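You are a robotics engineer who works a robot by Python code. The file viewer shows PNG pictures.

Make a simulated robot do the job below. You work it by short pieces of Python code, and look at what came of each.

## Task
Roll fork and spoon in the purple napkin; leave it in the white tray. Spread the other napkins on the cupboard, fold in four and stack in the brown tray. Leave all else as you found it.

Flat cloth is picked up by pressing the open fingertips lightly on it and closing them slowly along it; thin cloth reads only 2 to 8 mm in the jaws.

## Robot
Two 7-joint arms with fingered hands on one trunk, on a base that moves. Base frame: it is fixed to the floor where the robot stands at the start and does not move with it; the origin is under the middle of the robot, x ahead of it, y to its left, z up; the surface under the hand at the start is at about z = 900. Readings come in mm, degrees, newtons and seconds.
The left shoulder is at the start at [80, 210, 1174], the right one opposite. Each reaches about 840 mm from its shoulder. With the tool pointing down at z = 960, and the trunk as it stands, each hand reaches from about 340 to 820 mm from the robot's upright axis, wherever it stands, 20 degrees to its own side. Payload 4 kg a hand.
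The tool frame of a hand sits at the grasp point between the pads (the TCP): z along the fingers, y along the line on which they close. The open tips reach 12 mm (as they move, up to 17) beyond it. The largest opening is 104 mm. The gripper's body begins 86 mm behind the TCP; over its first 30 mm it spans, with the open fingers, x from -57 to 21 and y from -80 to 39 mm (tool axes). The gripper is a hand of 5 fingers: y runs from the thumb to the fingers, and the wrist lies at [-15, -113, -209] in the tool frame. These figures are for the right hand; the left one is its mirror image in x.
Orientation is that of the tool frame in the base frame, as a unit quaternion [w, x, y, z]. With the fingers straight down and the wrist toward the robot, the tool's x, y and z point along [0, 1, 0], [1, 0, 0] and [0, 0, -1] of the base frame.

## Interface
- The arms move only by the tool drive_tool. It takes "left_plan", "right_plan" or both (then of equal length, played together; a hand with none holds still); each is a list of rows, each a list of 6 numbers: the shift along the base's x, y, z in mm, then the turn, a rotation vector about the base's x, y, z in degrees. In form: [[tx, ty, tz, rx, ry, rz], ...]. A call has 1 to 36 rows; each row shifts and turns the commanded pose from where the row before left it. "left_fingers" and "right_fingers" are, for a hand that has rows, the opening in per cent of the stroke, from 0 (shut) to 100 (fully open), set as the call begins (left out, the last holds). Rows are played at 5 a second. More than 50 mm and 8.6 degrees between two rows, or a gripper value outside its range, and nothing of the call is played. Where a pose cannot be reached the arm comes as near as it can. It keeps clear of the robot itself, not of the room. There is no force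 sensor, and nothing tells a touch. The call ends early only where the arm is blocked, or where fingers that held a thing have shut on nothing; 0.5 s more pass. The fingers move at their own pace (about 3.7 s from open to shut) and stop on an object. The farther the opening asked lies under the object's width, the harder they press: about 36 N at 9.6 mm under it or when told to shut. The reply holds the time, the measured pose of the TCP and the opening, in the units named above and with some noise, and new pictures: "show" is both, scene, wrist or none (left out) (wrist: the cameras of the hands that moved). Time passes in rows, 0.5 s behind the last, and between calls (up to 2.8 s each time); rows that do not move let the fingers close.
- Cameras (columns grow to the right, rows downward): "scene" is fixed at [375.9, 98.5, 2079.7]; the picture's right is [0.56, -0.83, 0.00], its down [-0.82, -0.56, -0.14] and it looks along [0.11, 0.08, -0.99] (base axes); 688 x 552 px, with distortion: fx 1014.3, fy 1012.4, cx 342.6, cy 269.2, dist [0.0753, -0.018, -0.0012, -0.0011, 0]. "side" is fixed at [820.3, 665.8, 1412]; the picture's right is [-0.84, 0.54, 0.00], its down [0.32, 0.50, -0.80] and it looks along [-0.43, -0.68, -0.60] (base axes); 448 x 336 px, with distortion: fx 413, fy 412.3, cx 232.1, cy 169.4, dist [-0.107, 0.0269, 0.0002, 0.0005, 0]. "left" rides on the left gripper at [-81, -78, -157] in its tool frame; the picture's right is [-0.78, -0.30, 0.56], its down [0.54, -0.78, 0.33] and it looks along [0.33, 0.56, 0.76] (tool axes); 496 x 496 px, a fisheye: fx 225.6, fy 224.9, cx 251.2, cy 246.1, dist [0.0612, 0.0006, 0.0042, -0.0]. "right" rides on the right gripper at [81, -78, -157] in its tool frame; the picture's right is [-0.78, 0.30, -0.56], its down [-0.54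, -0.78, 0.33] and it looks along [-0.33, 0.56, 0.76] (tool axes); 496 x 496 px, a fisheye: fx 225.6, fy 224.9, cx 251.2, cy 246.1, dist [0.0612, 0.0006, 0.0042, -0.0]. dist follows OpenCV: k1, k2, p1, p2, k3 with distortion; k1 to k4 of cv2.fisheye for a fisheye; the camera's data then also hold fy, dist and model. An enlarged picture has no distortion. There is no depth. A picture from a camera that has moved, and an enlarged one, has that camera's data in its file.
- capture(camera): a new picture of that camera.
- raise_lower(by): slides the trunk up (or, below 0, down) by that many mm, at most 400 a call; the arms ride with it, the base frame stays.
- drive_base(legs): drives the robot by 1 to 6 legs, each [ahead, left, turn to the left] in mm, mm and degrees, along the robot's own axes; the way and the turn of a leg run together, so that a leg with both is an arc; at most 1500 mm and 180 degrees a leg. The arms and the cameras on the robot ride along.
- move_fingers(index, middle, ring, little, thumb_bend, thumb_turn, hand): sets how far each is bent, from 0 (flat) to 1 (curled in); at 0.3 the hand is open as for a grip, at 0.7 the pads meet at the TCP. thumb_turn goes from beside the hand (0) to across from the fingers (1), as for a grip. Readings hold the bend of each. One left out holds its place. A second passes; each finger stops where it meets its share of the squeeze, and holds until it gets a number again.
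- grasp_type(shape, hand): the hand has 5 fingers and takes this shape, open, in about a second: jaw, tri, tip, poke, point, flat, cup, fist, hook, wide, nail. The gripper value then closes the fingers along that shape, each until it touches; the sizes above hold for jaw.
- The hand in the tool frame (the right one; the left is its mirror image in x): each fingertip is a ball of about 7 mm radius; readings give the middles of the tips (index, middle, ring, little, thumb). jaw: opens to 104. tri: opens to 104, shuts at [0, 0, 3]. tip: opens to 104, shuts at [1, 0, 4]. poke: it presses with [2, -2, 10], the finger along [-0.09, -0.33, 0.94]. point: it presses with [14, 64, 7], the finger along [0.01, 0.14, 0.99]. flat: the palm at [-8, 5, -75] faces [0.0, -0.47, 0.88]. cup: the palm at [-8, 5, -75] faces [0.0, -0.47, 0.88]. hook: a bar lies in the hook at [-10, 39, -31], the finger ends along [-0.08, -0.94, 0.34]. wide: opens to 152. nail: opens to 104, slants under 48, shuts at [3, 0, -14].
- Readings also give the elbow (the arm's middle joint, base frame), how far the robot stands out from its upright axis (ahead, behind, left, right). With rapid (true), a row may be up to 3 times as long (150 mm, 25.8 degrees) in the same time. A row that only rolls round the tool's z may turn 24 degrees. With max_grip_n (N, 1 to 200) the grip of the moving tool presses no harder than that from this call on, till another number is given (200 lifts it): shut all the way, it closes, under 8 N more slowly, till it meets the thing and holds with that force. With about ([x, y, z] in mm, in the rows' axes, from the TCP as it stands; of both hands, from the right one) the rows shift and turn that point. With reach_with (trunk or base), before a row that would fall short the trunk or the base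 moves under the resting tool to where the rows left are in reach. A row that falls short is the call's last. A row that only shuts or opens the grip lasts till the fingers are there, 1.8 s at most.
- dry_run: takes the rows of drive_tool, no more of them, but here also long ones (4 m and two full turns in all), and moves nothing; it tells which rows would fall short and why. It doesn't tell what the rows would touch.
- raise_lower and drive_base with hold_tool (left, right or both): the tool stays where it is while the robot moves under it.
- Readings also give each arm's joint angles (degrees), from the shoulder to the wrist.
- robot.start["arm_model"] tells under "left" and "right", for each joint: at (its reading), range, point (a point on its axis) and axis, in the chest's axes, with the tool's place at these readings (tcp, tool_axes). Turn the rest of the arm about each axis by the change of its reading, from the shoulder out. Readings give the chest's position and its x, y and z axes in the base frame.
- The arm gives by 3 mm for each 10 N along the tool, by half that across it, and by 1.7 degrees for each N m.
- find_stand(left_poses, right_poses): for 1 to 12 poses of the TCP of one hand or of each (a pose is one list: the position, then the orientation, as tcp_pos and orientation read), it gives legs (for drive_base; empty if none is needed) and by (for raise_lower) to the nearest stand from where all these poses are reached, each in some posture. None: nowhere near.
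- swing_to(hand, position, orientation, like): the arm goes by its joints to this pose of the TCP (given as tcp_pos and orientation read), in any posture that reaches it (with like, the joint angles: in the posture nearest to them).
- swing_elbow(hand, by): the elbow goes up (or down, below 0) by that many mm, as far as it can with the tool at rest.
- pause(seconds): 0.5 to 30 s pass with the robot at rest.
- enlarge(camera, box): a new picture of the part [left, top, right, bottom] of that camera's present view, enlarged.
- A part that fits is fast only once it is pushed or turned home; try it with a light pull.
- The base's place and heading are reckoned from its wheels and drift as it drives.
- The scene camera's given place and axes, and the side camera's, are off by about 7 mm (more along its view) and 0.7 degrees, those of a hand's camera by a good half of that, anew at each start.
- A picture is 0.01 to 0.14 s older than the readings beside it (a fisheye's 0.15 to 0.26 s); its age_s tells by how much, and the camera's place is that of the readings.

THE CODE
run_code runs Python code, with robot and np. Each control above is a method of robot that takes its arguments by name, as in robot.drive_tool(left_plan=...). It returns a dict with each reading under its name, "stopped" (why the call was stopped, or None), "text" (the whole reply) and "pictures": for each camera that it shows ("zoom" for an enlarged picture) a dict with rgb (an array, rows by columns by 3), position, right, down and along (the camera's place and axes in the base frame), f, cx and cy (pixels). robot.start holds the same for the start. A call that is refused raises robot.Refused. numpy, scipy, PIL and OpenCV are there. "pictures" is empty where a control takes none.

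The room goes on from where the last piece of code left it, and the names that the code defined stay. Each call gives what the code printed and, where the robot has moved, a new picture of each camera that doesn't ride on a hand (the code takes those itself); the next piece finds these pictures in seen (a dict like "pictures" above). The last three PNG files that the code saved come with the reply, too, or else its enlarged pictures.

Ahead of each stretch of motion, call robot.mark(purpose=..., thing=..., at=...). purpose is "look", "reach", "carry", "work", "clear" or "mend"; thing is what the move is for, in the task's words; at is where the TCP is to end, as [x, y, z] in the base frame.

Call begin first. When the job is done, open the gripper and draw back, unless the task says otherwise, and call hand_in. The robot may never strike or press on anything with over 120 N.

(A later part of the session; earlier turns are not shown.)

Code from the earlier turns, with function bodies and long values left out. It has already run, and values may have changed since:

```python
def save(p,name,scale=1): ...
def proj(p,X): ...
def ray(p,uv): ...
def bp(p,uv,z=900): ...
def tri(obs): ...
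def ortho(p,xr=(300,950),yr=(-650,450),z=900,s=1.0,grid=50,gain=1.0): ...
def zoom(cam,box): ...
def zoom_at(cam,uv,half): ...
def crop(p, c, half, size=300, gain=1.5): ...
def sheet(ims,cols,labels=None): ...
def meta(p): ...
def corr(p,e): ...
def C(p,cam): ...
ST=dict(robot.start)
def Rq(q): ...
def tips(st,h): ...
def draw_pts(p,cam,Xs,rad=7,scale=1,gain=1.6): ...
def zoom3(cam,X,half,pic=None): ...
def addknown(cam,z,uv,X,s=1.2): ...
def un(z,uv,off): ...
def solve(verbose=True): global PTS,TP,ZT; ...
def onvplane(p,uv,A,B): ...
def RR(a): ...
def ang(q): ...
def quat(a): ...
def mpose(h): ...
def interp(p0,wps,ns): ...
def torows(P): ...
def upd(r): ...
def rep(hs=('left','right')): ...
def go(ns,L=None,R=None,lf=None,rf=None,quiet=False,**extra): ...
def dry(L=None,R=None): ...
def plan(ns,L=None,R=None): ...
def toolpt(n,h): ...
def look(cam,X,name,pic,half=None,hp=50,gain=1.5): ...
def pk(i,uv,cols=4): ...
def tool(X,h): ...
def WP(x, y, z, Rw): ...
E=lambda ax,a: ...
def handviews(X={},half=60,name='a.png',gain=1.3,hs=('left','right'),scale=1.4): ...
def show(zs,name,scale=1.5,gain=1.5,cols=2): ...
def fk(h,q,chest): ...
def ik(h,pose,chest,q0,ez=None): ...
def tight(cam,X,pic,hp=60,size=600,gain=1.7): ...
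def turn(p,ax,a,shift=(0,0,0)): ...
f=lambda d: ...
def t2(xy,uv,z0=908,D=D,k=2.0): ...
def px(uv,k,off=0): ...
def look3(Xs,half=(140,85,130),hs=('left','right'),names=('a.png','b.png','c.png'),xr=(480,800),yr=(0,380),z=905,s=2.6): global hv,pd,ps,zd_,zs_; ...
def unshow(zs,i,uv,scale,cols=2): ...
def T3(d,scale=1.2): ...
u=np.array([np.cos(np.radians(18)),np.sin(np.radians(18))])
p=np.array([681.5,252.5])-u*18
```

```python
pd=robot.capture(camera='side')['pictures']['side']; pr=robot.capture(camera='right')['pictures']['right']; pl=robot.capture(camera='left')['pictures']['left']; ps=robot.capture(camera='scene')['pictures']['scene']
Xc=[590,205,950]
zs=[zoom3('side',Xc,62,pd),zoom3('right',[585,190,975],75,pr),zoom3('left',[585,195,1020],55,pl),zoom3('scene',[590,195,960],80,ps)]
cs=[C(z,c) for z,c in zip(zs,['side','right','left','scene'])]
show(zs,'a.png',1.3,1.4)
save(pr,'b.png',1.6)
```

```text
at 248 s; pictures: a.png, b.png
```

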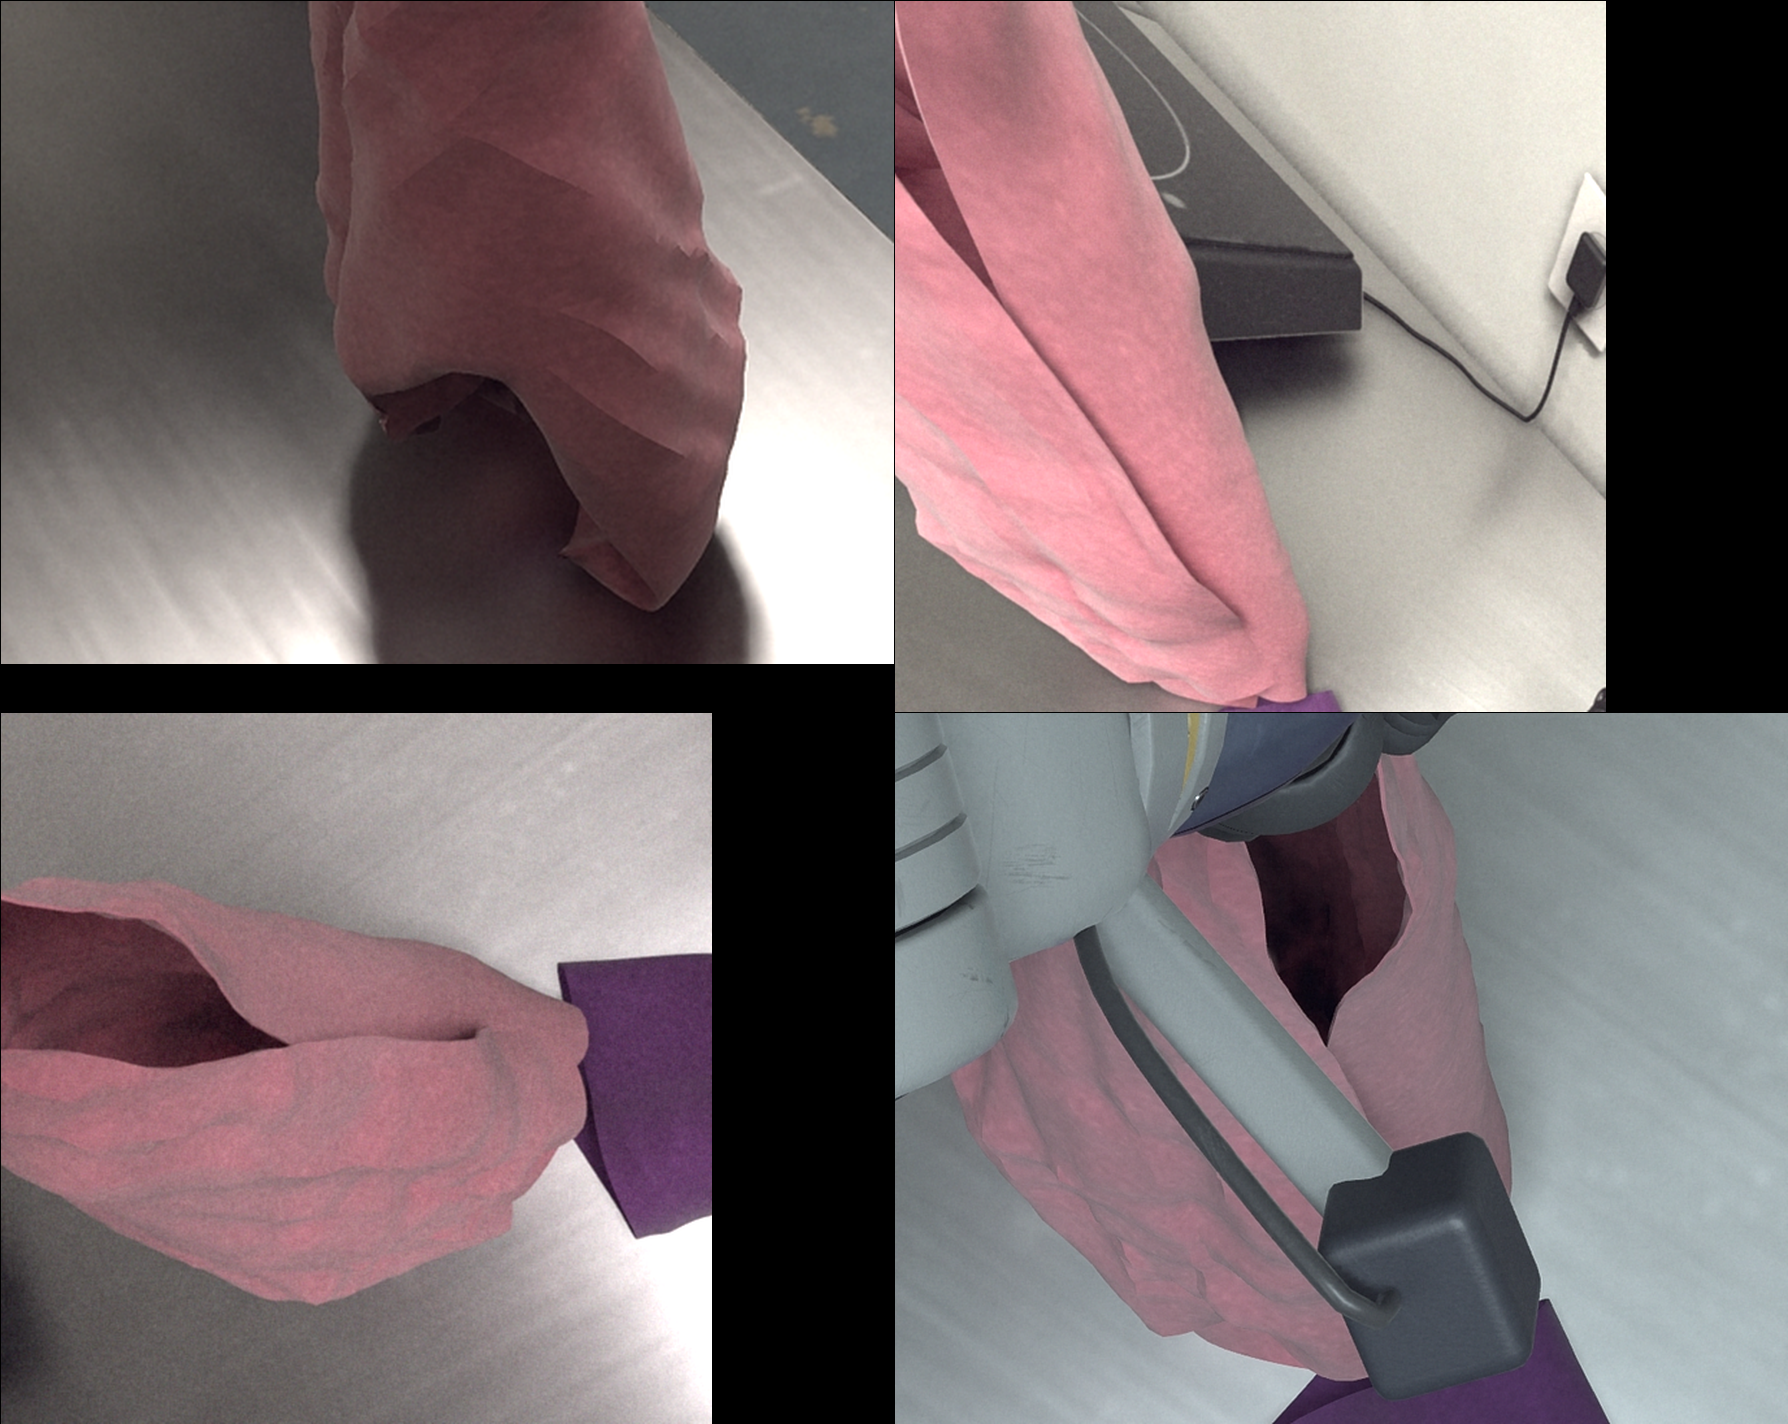

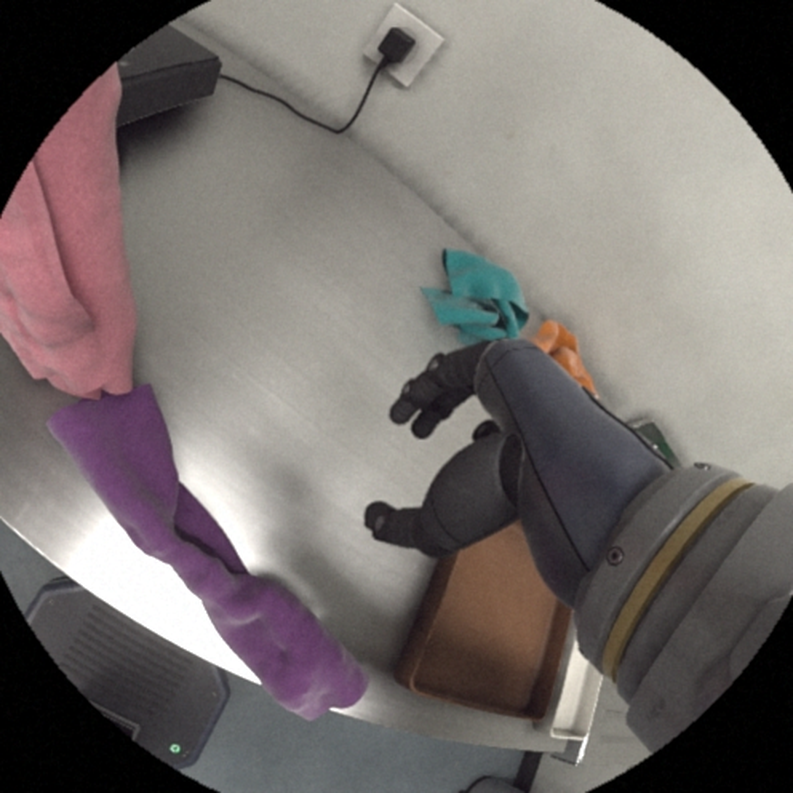

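```python
for nm,uv in dict(arch=(450,372),left=(365,395),bit=(390,435),low=(655,608),flap=(562,552),right=(742,290),ridge=(345,90)).items():
    u_=unshow(zs,0,uv,1.3); print(nm,[bp(cs[0],u_,z).round(0).tolist() for z in (902,920,940,960,990,1020)])
print('dimple',T3({1:(1243,625),2:(480,1035)},1.3))
print('cross',T3({1:(1003,300),2:(290,1043)},1.3))
print('notch',T3({1:(1258,697),2:(579,1063)},1.3))
print('tip',T3({1:(918,530),2:(316,1303),3:(1163,1334)},1.3))
print('tip2',T3({1:(1128,682),2:(510,1232)},1.3))
```

```text
arch [[574.0, 171.0, 902.0], [583.0, 188.0, 920.0], [592.0, 207.0, 940.0], [602.0, 226.0, 960.0], [617.0, 255.0, 990.0], [631.0, 284.0, 1020.0]]
left [[596.0, 167.0, 902.0], [604.0, 184.0, 920.0], [613.0, 203.0, 940.0], [622.0, 223.0, 960.0], [635.0, 252.0, 990.0], [648.0, 281.0, 1020.0]]
bit [[598.0, 183.0, 902.0], [606.0, 200.0, 920.0], [614.0, 218.0, 940.0], [623.0, 237.0, 960.0], [636.0, 265.0, 990.0], [650.0, 293.0, 1020.0]]
low [[573.0, 267.0, 902.0], [582.0, 281.0, 920.0], [591.0, 296.0, 940.0], [601.0, 312.0, 960.0], [616.0, 335.0, 990.0], [630.0, 358.0, 1020.0]]
flap [[582.0, 240.0, 902.0], [590.0, 255.0, 920.0], [600.0, 271.0, 940.0], [609.0, 288.0, 960.0], [623.0, 312.0, 990.0], [637.0, 337.0, 1020.0]]
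right [[493.0, 185.0, 902.0], [505.0, 201.0, 920.0], [518.0, 220.0, 940.0], [531.0, 239.0, 960.0], [550.0, 267.0, 990.0], [569.0, 295.0, 1020.0]]
ridge [[542.0, 51.0, 902.0], [552.0, 72.0, 920.0], [562.0, 96.0, 940.0], [573.0, 120.0, 960.0], [590.0, 156.0, 990.0], [606.0, 192.0, 1020.0]]
dimple (array([569.9, 166. , 969.5]), [0.1, 0.1])
cross (array([ 571.6,  190.5, 1077.3]), [0.2, 0.2])
notch (array([554.3, 152.2, 926.5]), [1.8, 1.8])
tip (array([ 527.4,  207.3, 1022.4]), [7.2, 23.8, 20.0])
tip2 (array([530. , 199.2, 914.5]), [0.3, 0.3])
at 248 s; pictures: none, as the robot has not moved
```

```python
Lw=[[700,250,1122,-12,0,0],[772,284,1025,-18,0,0],[803,298,935,-22,0,0]]
r=dry(L=Lw)
robot.mark(purpose='work',thing='pink napkin',at=[803,298,935])
go([4,4,4],L=Lw)
look3([660,210,915],half=(175,110,140),xr=(480,860),yr=(0,380))
```

```text
every row is in reach
left fingertips at the last pose, as now bent (base frame): [[807.0, 288.0, 931.0], [810.0, 305.0, 932.0], [809.0, 322.0, 1001.0], [812.0, 334.0, 1006.0], [798.0, 299.0, 934.0]]
left pose [803.2 297.8 934.7 -22.    0.4   0. ] err [ 0.2 -0.2 -0.3 -0.   0.4  0. ] w 1.5 bend [0.7, 0.71, 1.0, 1.0, 0.69, 1.0] 
   J [37.0, 65.1, -59.6, 47.9, 64.7, -58.8, -22.4] elbow [404.0, 384.0, 1117.0]
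t 251.0 stopped None chest [123.6, 0.2, 1252.8]
at 251 s; pictures: scene, side, a.png, b.png, c.png
```

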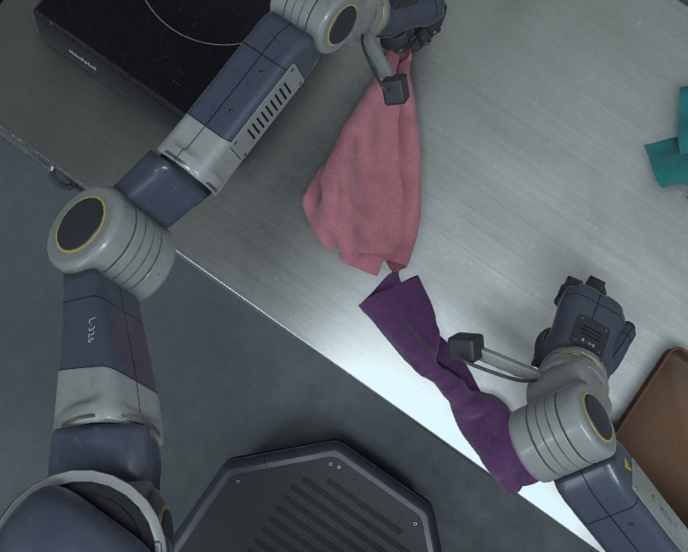

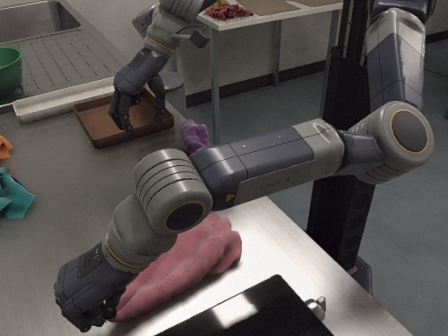

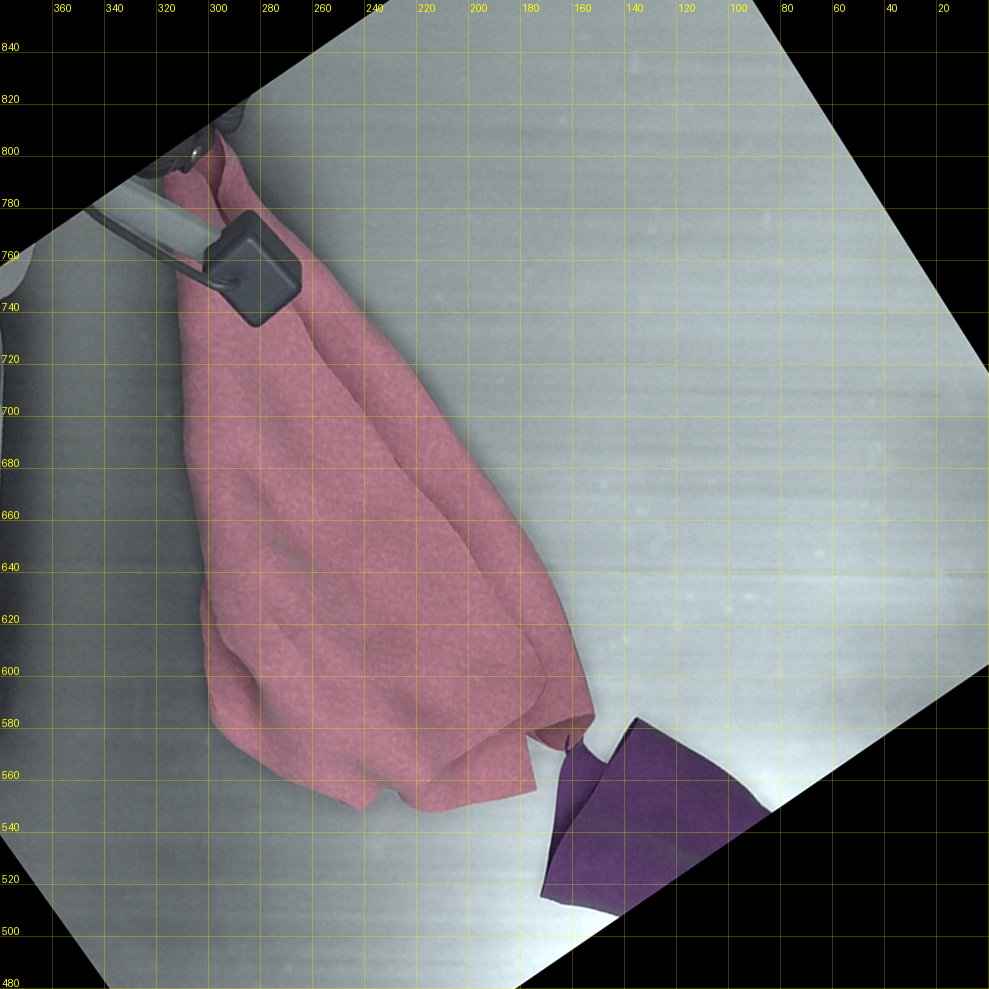

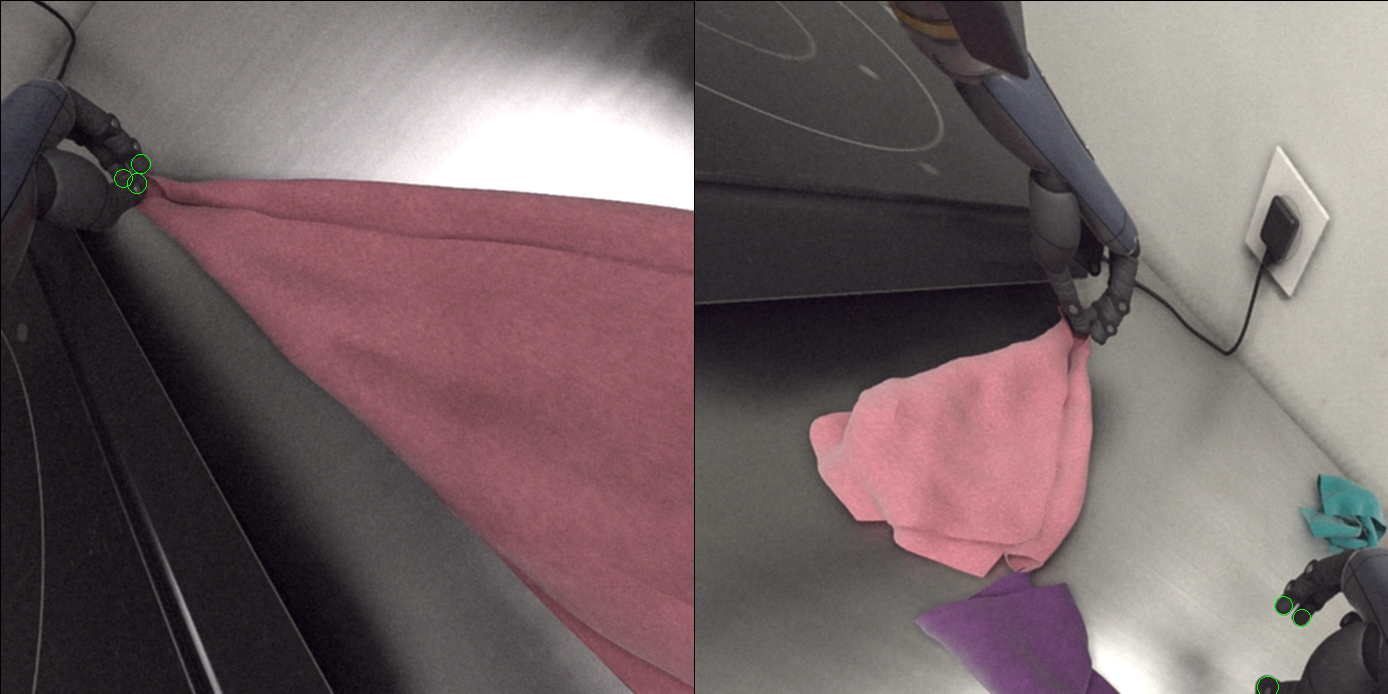

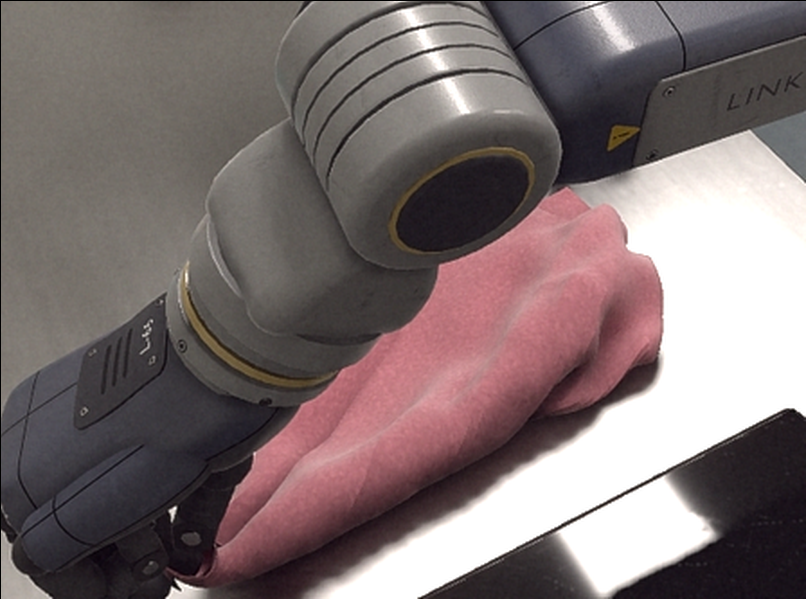

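```python
pd=robot.capture(camera='side')['pictures']['side']; pr=robot.capture(camera='right')['pictures']['right']; pl=robot.capture(camera='left')['pictures']['left']; ps=robot.capture(camera='scene')['pictures']['scene']
zs=[zoom3('scene',[580,195,915],50,ps),zoom3('right',[580,195,915],42,pr),zoom3('scene',[585,260,915],50,ps),zoom3('right',[585,270,915],38,pr)]
cs=[C(z,c) for z,c in zip(zs,['scene','right','scene','right'])]
show(zs,'a.png',1.3,1.15)
```

```text
at 251 s; pictures: a.png
```

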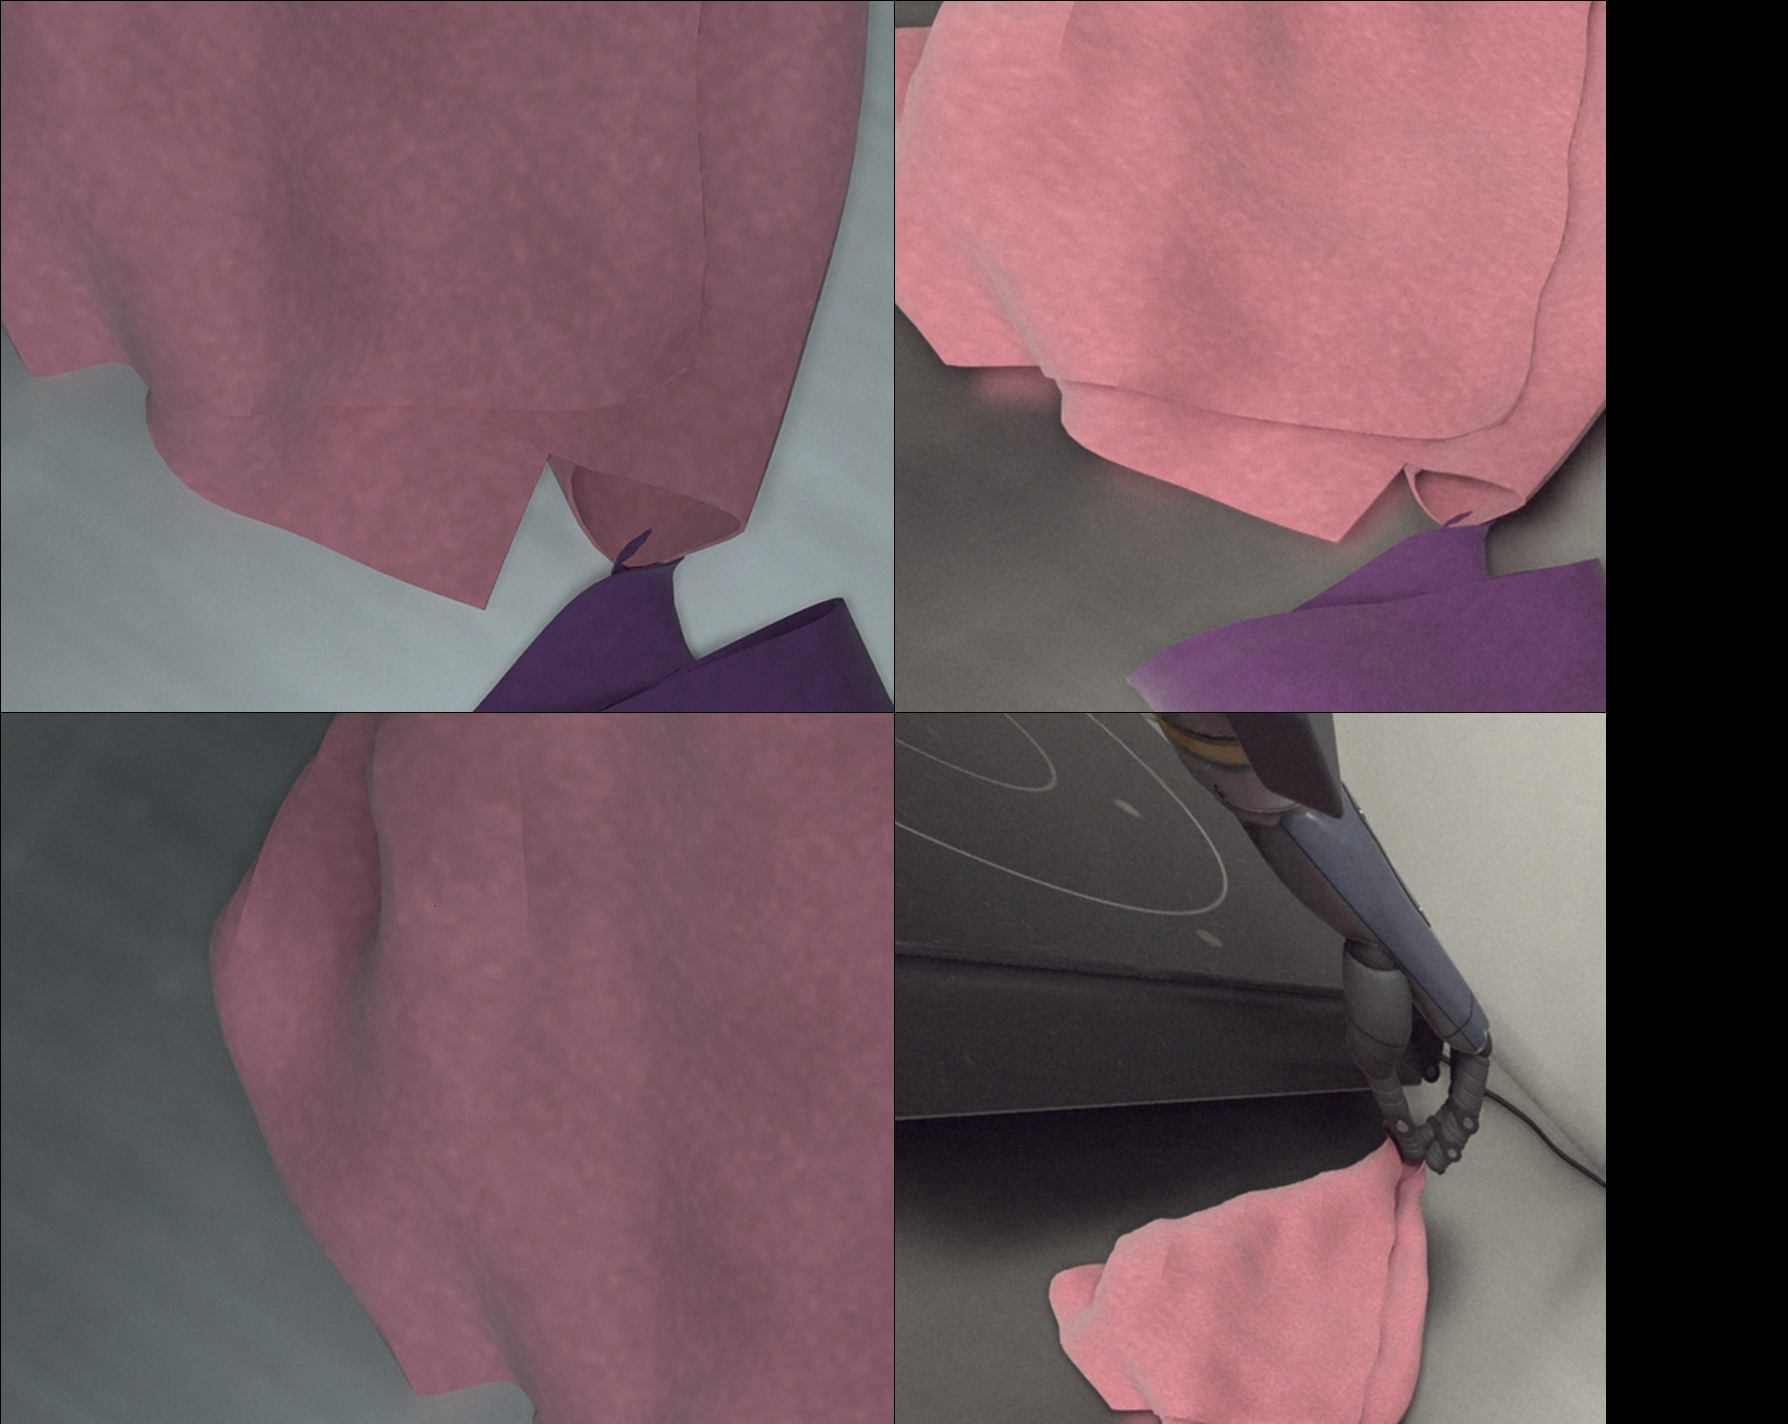

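```python
print('Kd',T3({0:(485,609),1:(1338,542)},1.3))
print('oval right',T3({0:(745,530),1:(1526,501)},1.3))
print('oval left',T3({0:(550,456),1:(1406,466)},1.3))
print('link',T3({0:(650,530),1:(1471,513)},1.3))
print('Kb curl',T3({0:(690,368),1:(1515,410)},1.3))
print('left tip',T3({0:(32,376),1:(945,364)},1.3))
print('notch',T3({0:(148,390),1:(1058,381)},1.3))
for a,b in [((450,407),(1300,425)),((250,412),(1150,392)),((705,260),(1538,305))]:
    # closest point along the other camera's curve
    print(T3({0:a,1:b},1.3))
```

```text
Kd (array([556.3, 173.5, 903.4]), [0.3, 0.3])
oval right (array([582.2, 150.2, 920. ]), [0.0, 0.0])
oval left (array([578. , 177.8, 905.5]), [0.2, 0.2])
link (array([577.3, 161.4, 903.8]), [0.5, 0.5])
Kb curl (array([597. , 167.5, 922.7]), [1.5, 1.5])
left tip (array([547.7, 240.8, 906.1]), [0.3, 0.3])
notch (array([554.7, 226.6, 909.4]), [0.1, 0.1])
(array([572.5, 191.9, 916.7]), [1.9, 1.9])
(array([560. , 213.1, 915.2]), [0.8, 0.8])
(array([606.5, 170.4, 954.6]), [4.4, 4.4])
at 251 s; pictures: none, as the robot has not moved
```

```python
Lw=[[735,260,1090,-25,0,0],[622,190,1178,-35,0,0],[585,80,1168,-45,0,0],[610,-25,1103,-45,0,0]]
Rw=[[585,-90,1025,8,0,0],[570,-170,1035,12,0,0],[565,-230,1040,15,0,0],[565,-260,1040,15,0,0]]
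r=dry(L=Lw,R=Rw)
robot.mark(purpose='work',thing='pink napkin',at=[610,-25,1103])
go([5,4,3,5],L=Lw,R=Rw)
look3([610,110,950],half=(175,110,150),xr=(460,840),yr=(-80,330))
```

```text
every row is in reach
left fingertips at the last pose, as now bent (base frame): [[610.0, -36.0, 1100.0], [619.0, -21.0, 1101.0], [625.0, -5.0, 1169.0], [632.0, 5.0, 1174.0], [606.0, -22.0, 1103.0]]
right fingertips at the last pose, as now bent (base frame): [[592.0, -243.0, 1037.0], [597.0, -261.0, 1037.0], [565.0, -286.0, 1096.0], [567.0, -297.0, 1103.0], [535.0, -268.0, 1038.0]]
left pose [ 610.5  -25.1 1103.5  -45.1    0.4   -0.1] err [ 0.5 -0.1  0.5 -0.1  0.4 -0.1] w 1.5 bend [0.7, 0.71, 1.0, 1.0, 0.69, 1.0] 
   J [20.8, 79.4, -66.6, 95.6, 65.6, -80.4, 23.7] elbow [468.0, 330.0, 1190.0]
right pose [ 565.8 -259.5 1040.9   14.5    0.     0.4] err [ 0.8  0.5  0.9 -0.5  0.   0.4] w 45.9 bend [0.52, 0.52, 0.95, 0.96, 0.53, 1.0] 
   J [71.7, 56.4, -67.0, 118.1, 56.2, -87.4, 14.8] elbow [258.0, -450.0, 1080.0]
t 255.6 stopped None chest [122.7, -1.5, 1252.8]
at 256 s; pictures: scene, side, a.png, b.png, c.png
```

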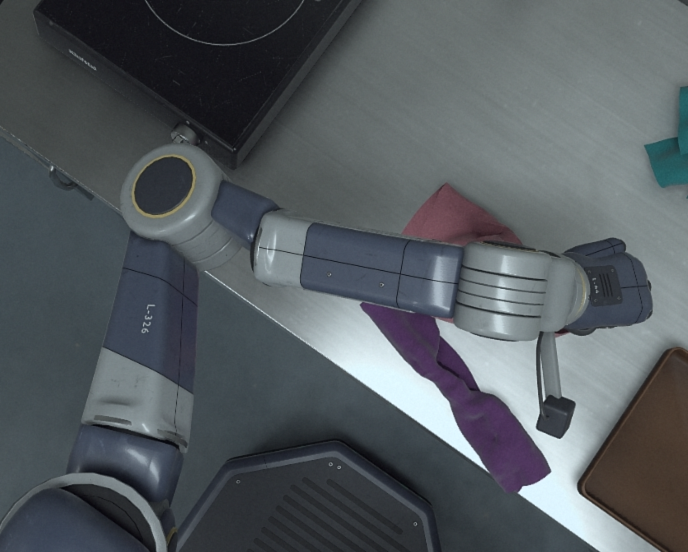

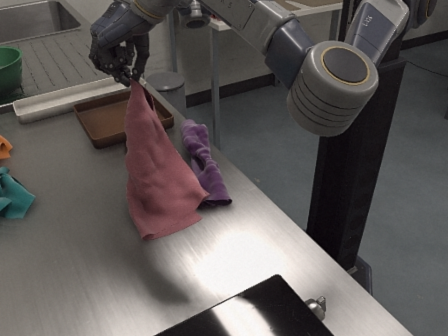

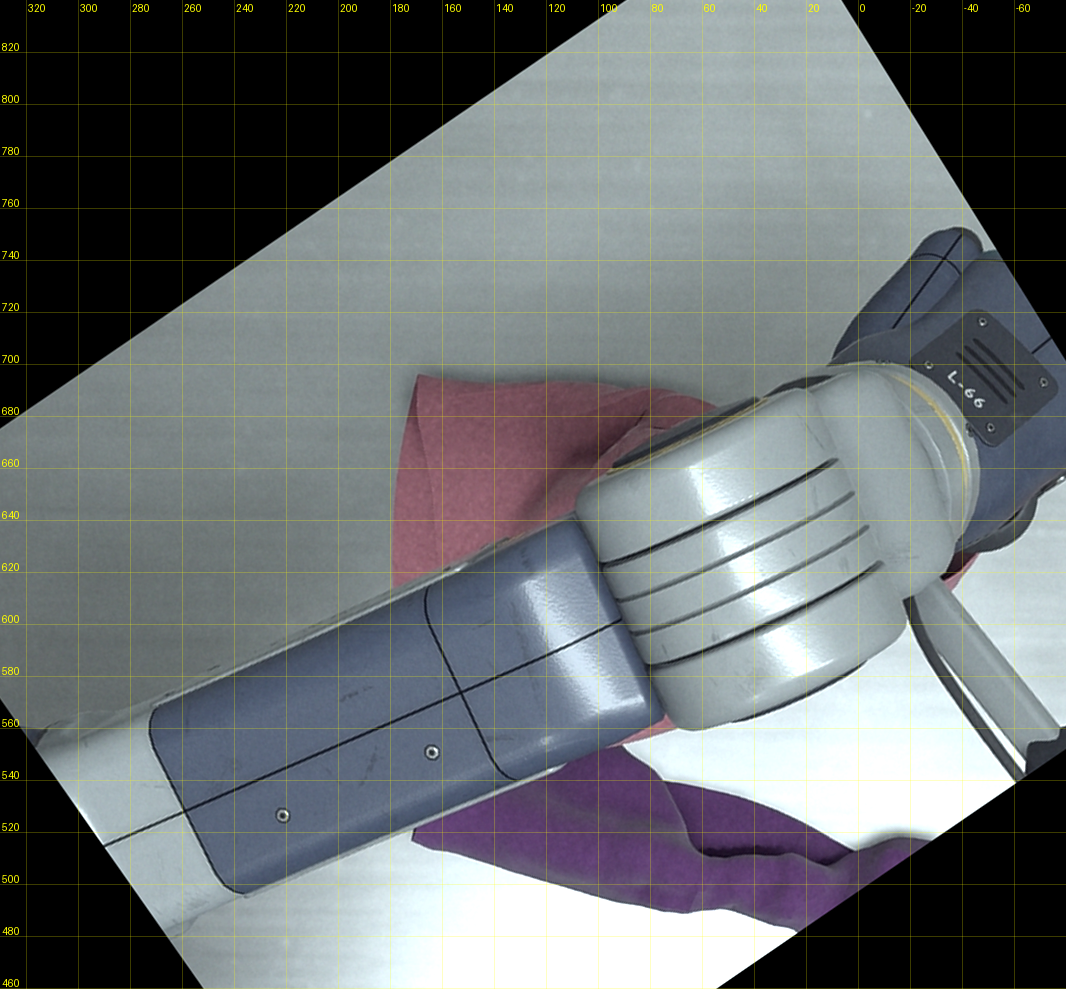

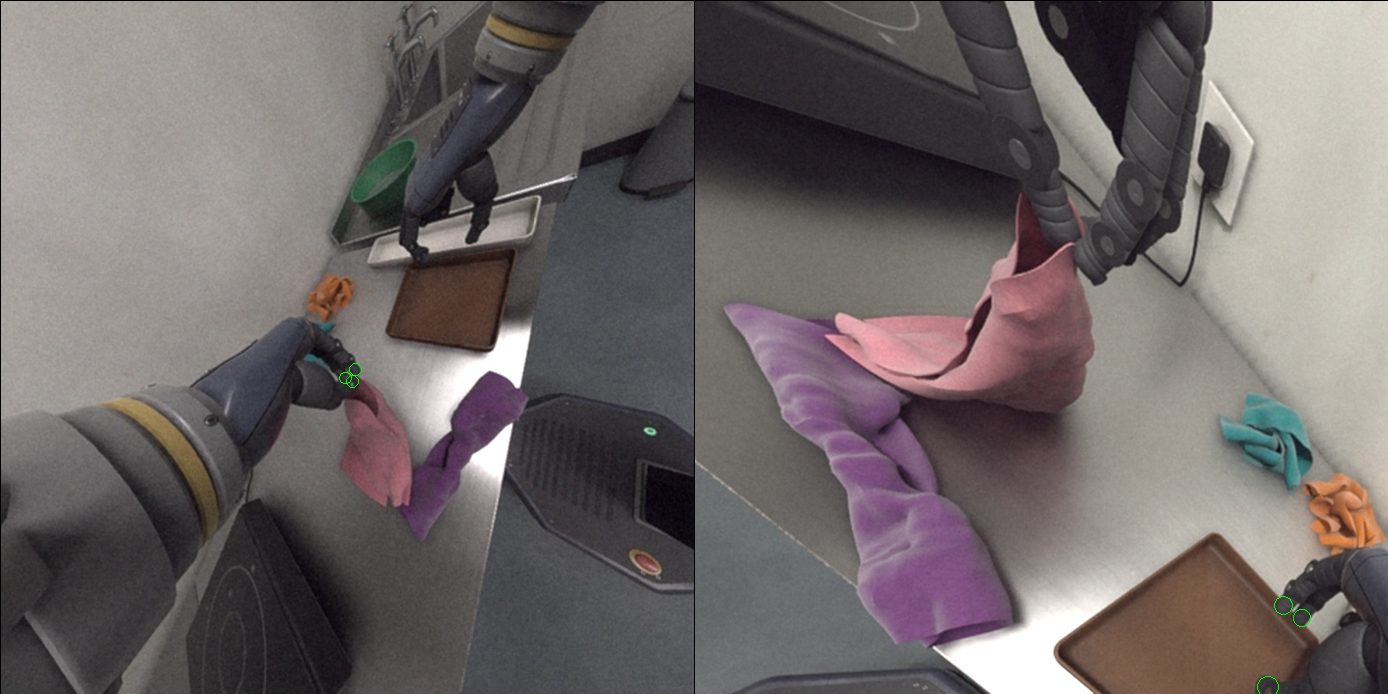

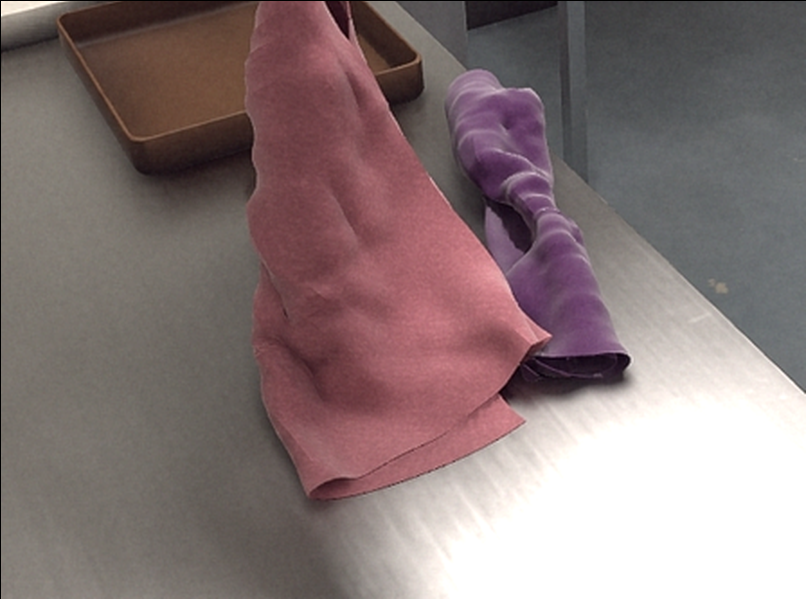

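```python
pd=robot.capture(camera='side')['pictures']['side']; pr=robot.capture(camera='right')['pictures']['right']; pl=robot.capture(camera='left')['pictures']['left']; ps=robot.capture(camera='scene')['pictures']['scene']
zs=[zoom3('side',[600,160,915],45,pd),zoom3('right',[590,90,945],48,pr),zoom3('left',[600,120,925],45,pl),zoom3('side',[565,150,915],26,pd)]
cs=[C(z,c) for z,c in zip(zs,['side','right','left','side'])]
show(zs,'a.png',1.75,1.3)
```

```text
at 256 s; pictures: a.png
```

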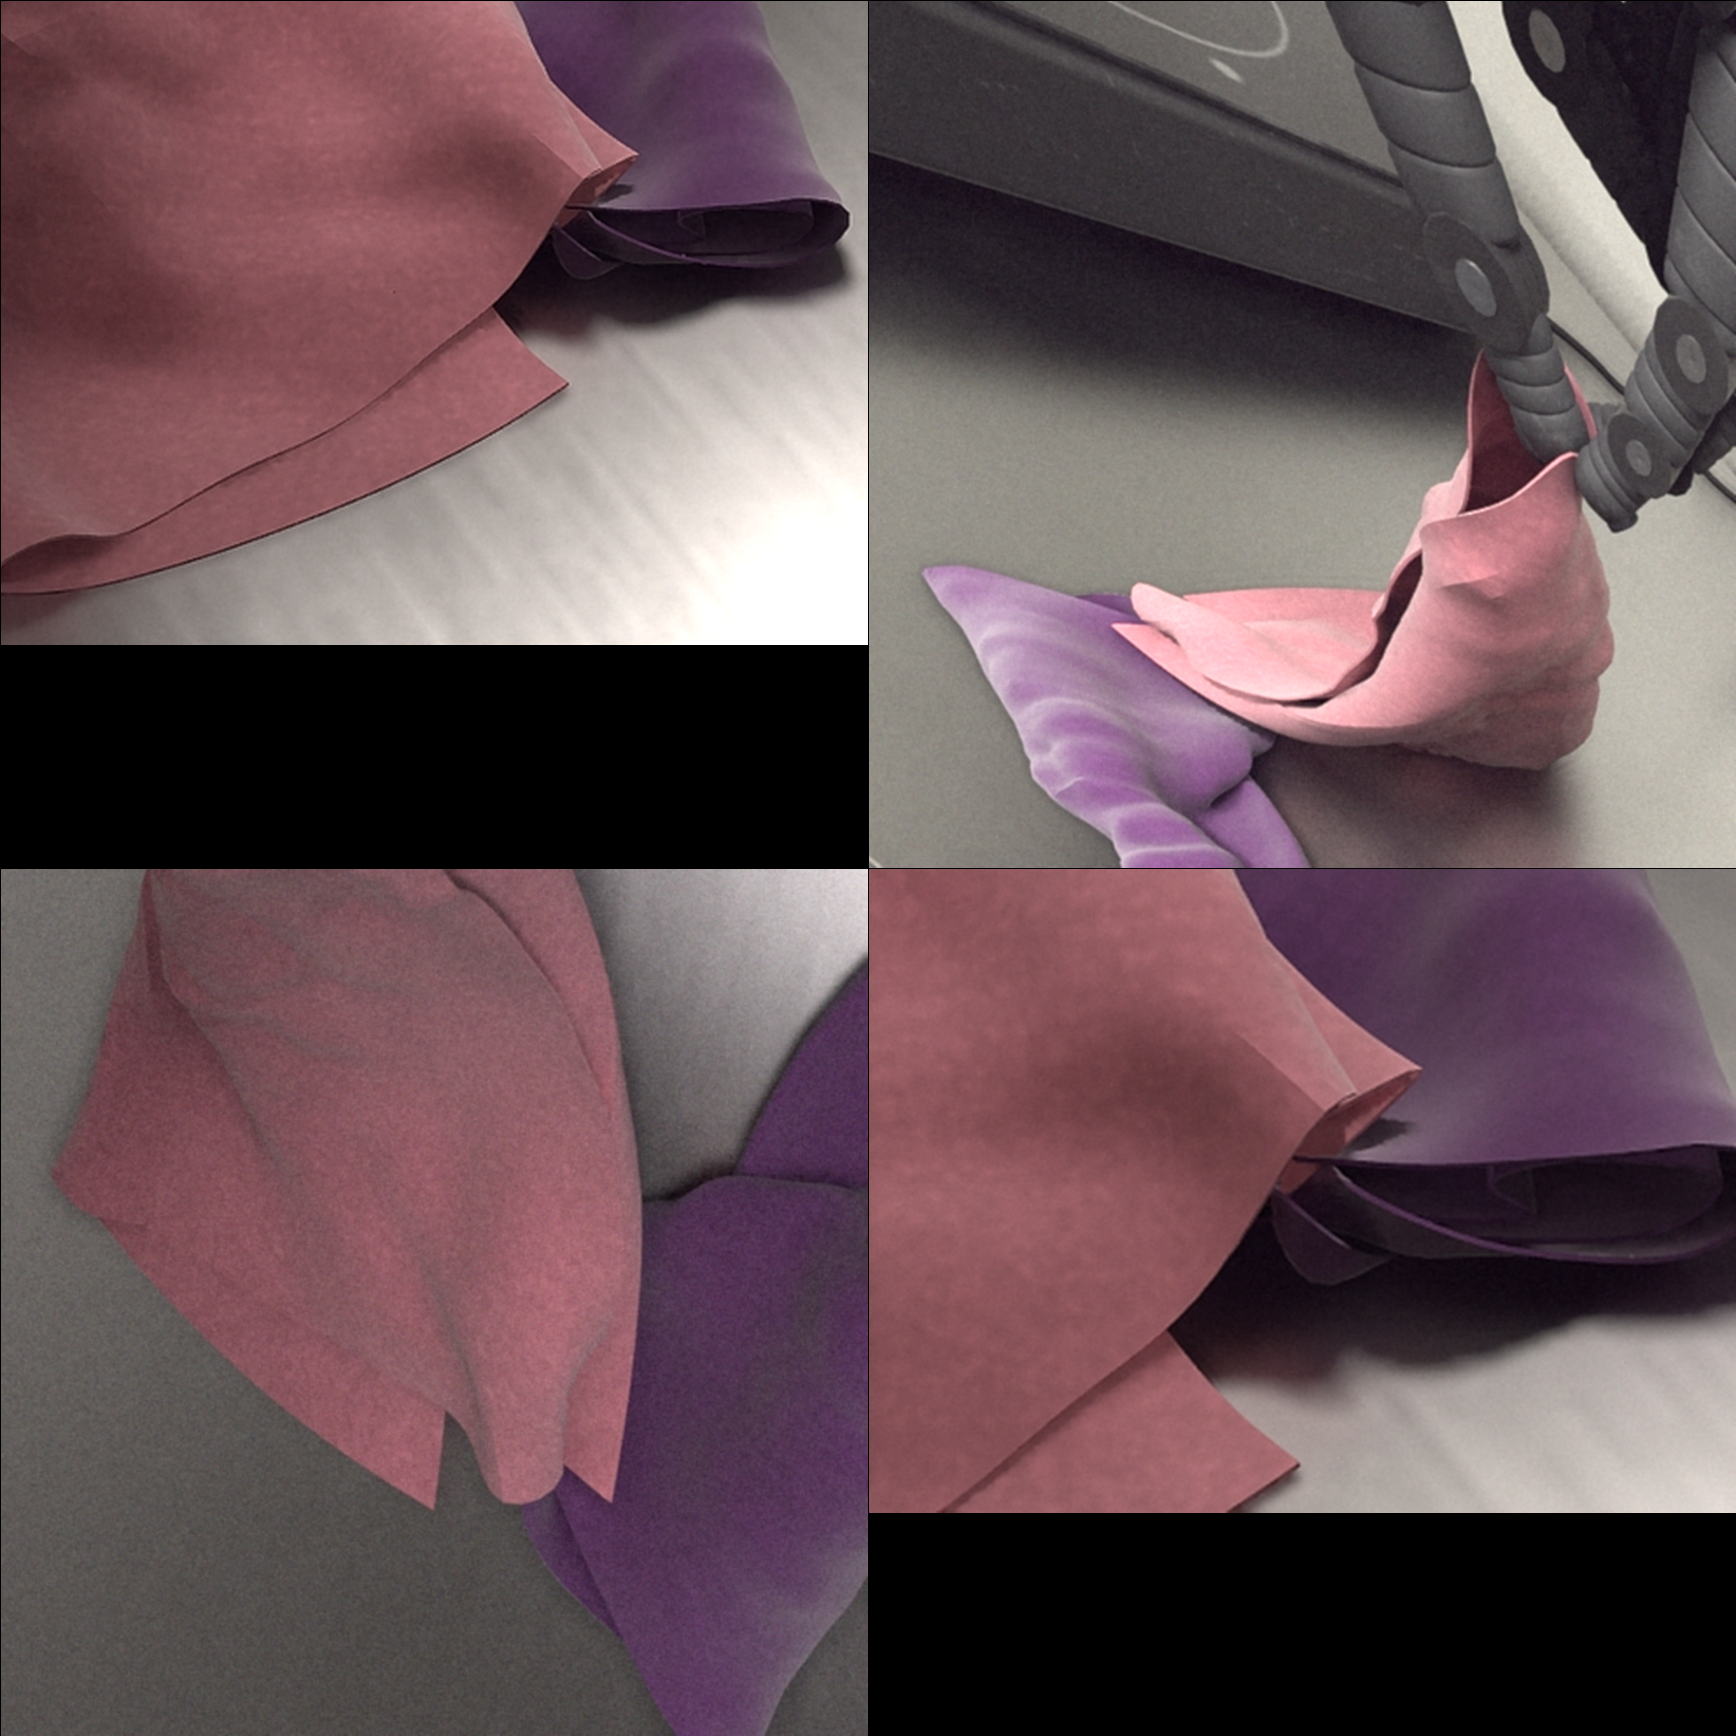

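```python
print('bottom tip',T3({0:(637,157),1:(1113,625),2:(612,1502),3:(1421,1071)},1.75))
print('Kd',T3({0:(568,384),2:(433,1508),3:(1299,1466)},1.75))
print('Kb tip a',T3({1:(1135,587),2:(545,1497),3:(1355,1095)},1.75))
print('Kb tip b',T3({1:(1145,583),2:(502,1501),3:(1322,1108)},1.75))
print('far fold',T3({0:(0,580),2:(52,1175)},1.75))
zs=[zoom3('left',[565,145,920],22,pl),zoom3('right',[565,140,920],20,pr)]
cs=[C(z,c) for z,c in zip(zs,['left','right'])]
show(zs,'a.png',1.6,1.15)
```

```text
bottom tip (array([546.2, 141.5, 918.6]), [0.2, 0.2, 0.4, 0.3])
Kd (array([581.4, 174.9, 902.1]), [0.3, 0.7, 0.3])
Kb tip a (array([558.5, 147.4, 925.9]), [2.7, 2.5, 1.2])
Kb tip b (array([563.9, 150.4, 927.6]), [0.5, 0.2, 0.7])
far fold (array([694.2, 170.3, 908.9]), [1.6, 1.6])
at 256 s; pictures: a.png
```

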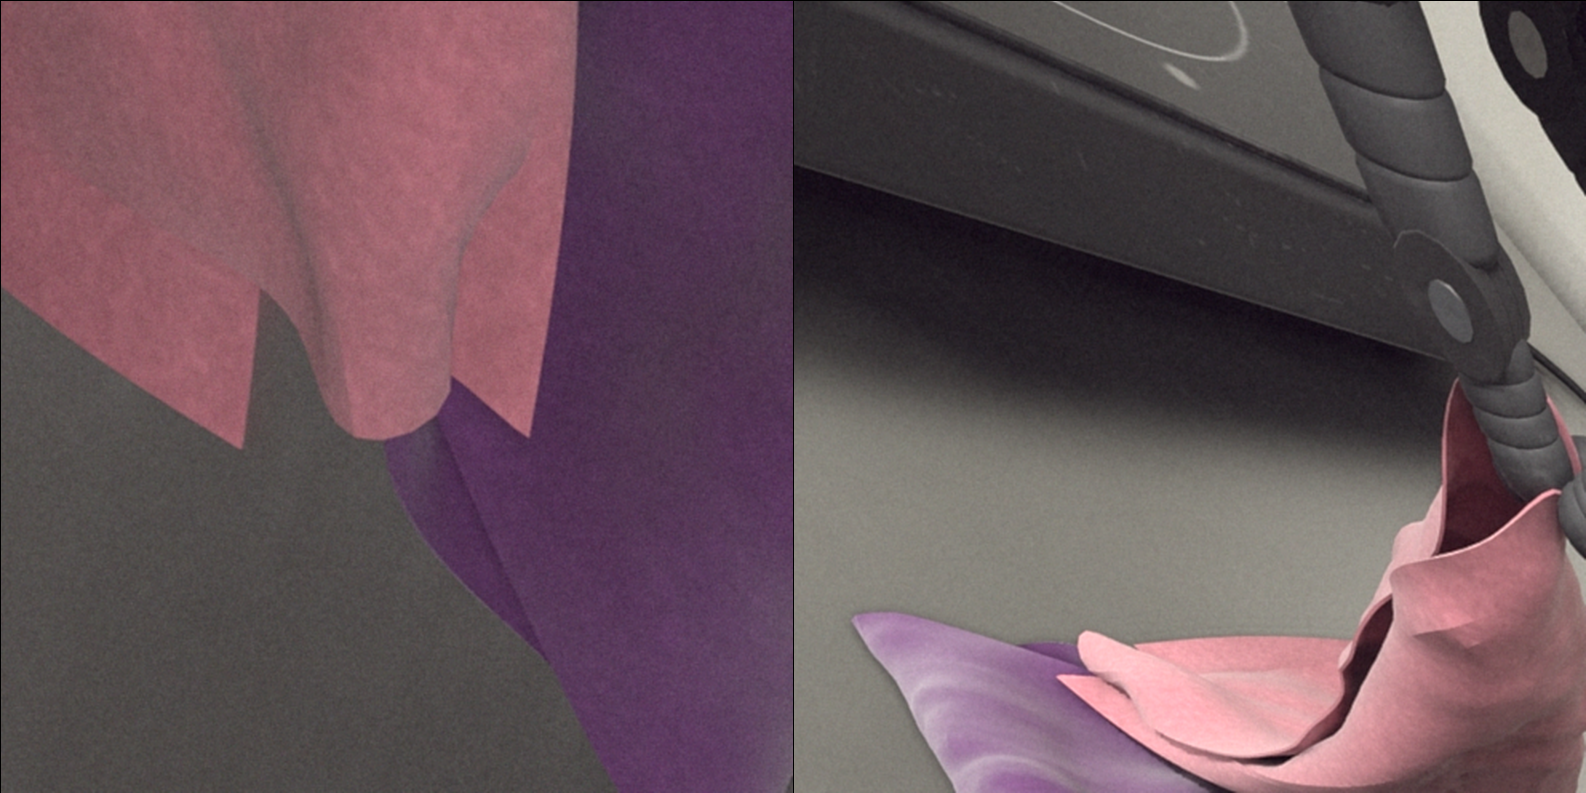

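```python
Rw=[[490,-130,1020,10,0,0],[465,20,995,5,0,0],[500,125,975,0,0,0],[569,139,948,0,0,0]]
r=dry(R=Rw)
robot.mark(purpose='reach',thing='pink napkin second corner',at=[553,139,926])
go([4,4,3,4],R=Rw,rf=35,max_grip_n=8)
pd=robot.capture(camera='side')['pictures']['side']; pr=robot.capture(camera='right')['pictures']['right']
zs=[zoom3('right',[565,138,925],40,pr),zoom3('side',[565,140,925],26,pd)]
cs=[C(z,c) for z,c in zip(zs,['right','side'])]
T=tips(ST,'right')[[0,1,4]]; print(T); T2=T.copy(); T2[:,2]=923
sheet([draw_pts(zs[0],'right',T2,scale=1.7,gain=1.1),draw_pts(zs[1],'side',T2,scale=1.88,gain=1.5)],2).save('b.png')
```

```text
every row is in reach
right fingertips at the last pose, as now bent (base frame): [[600.0, 148.0, 945.0], [600.0, 130.0, 945.0], [563.0, 114.0, 1004.0], [562.0, 103.0, 1011.0], [539.0, 139.0, 946.0]]
right pose [569.2 139.3 949.3   0.1  -0.2  -0. ] err [ 0.2  0.3  1.3  0.1 -0.2 -0. ] w 36.6 bend [0.55, 0.56, 0.95, 0.96, 0.55, 1.0] 
   J [-13.9, 58.6, -71.2, 81.3, 18.0, -96.5, 80.2] elbow [449.0, -169.0, 1090.0]
t 259.7 stopped None chest [123.3, 0.2, 1252.1]
[[595.7 147.6 945.2]
 [595.6 130.7 945.3]
 [543.1 139.  946.1]]
at 260 s; pictures: scene, side, b.png
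```

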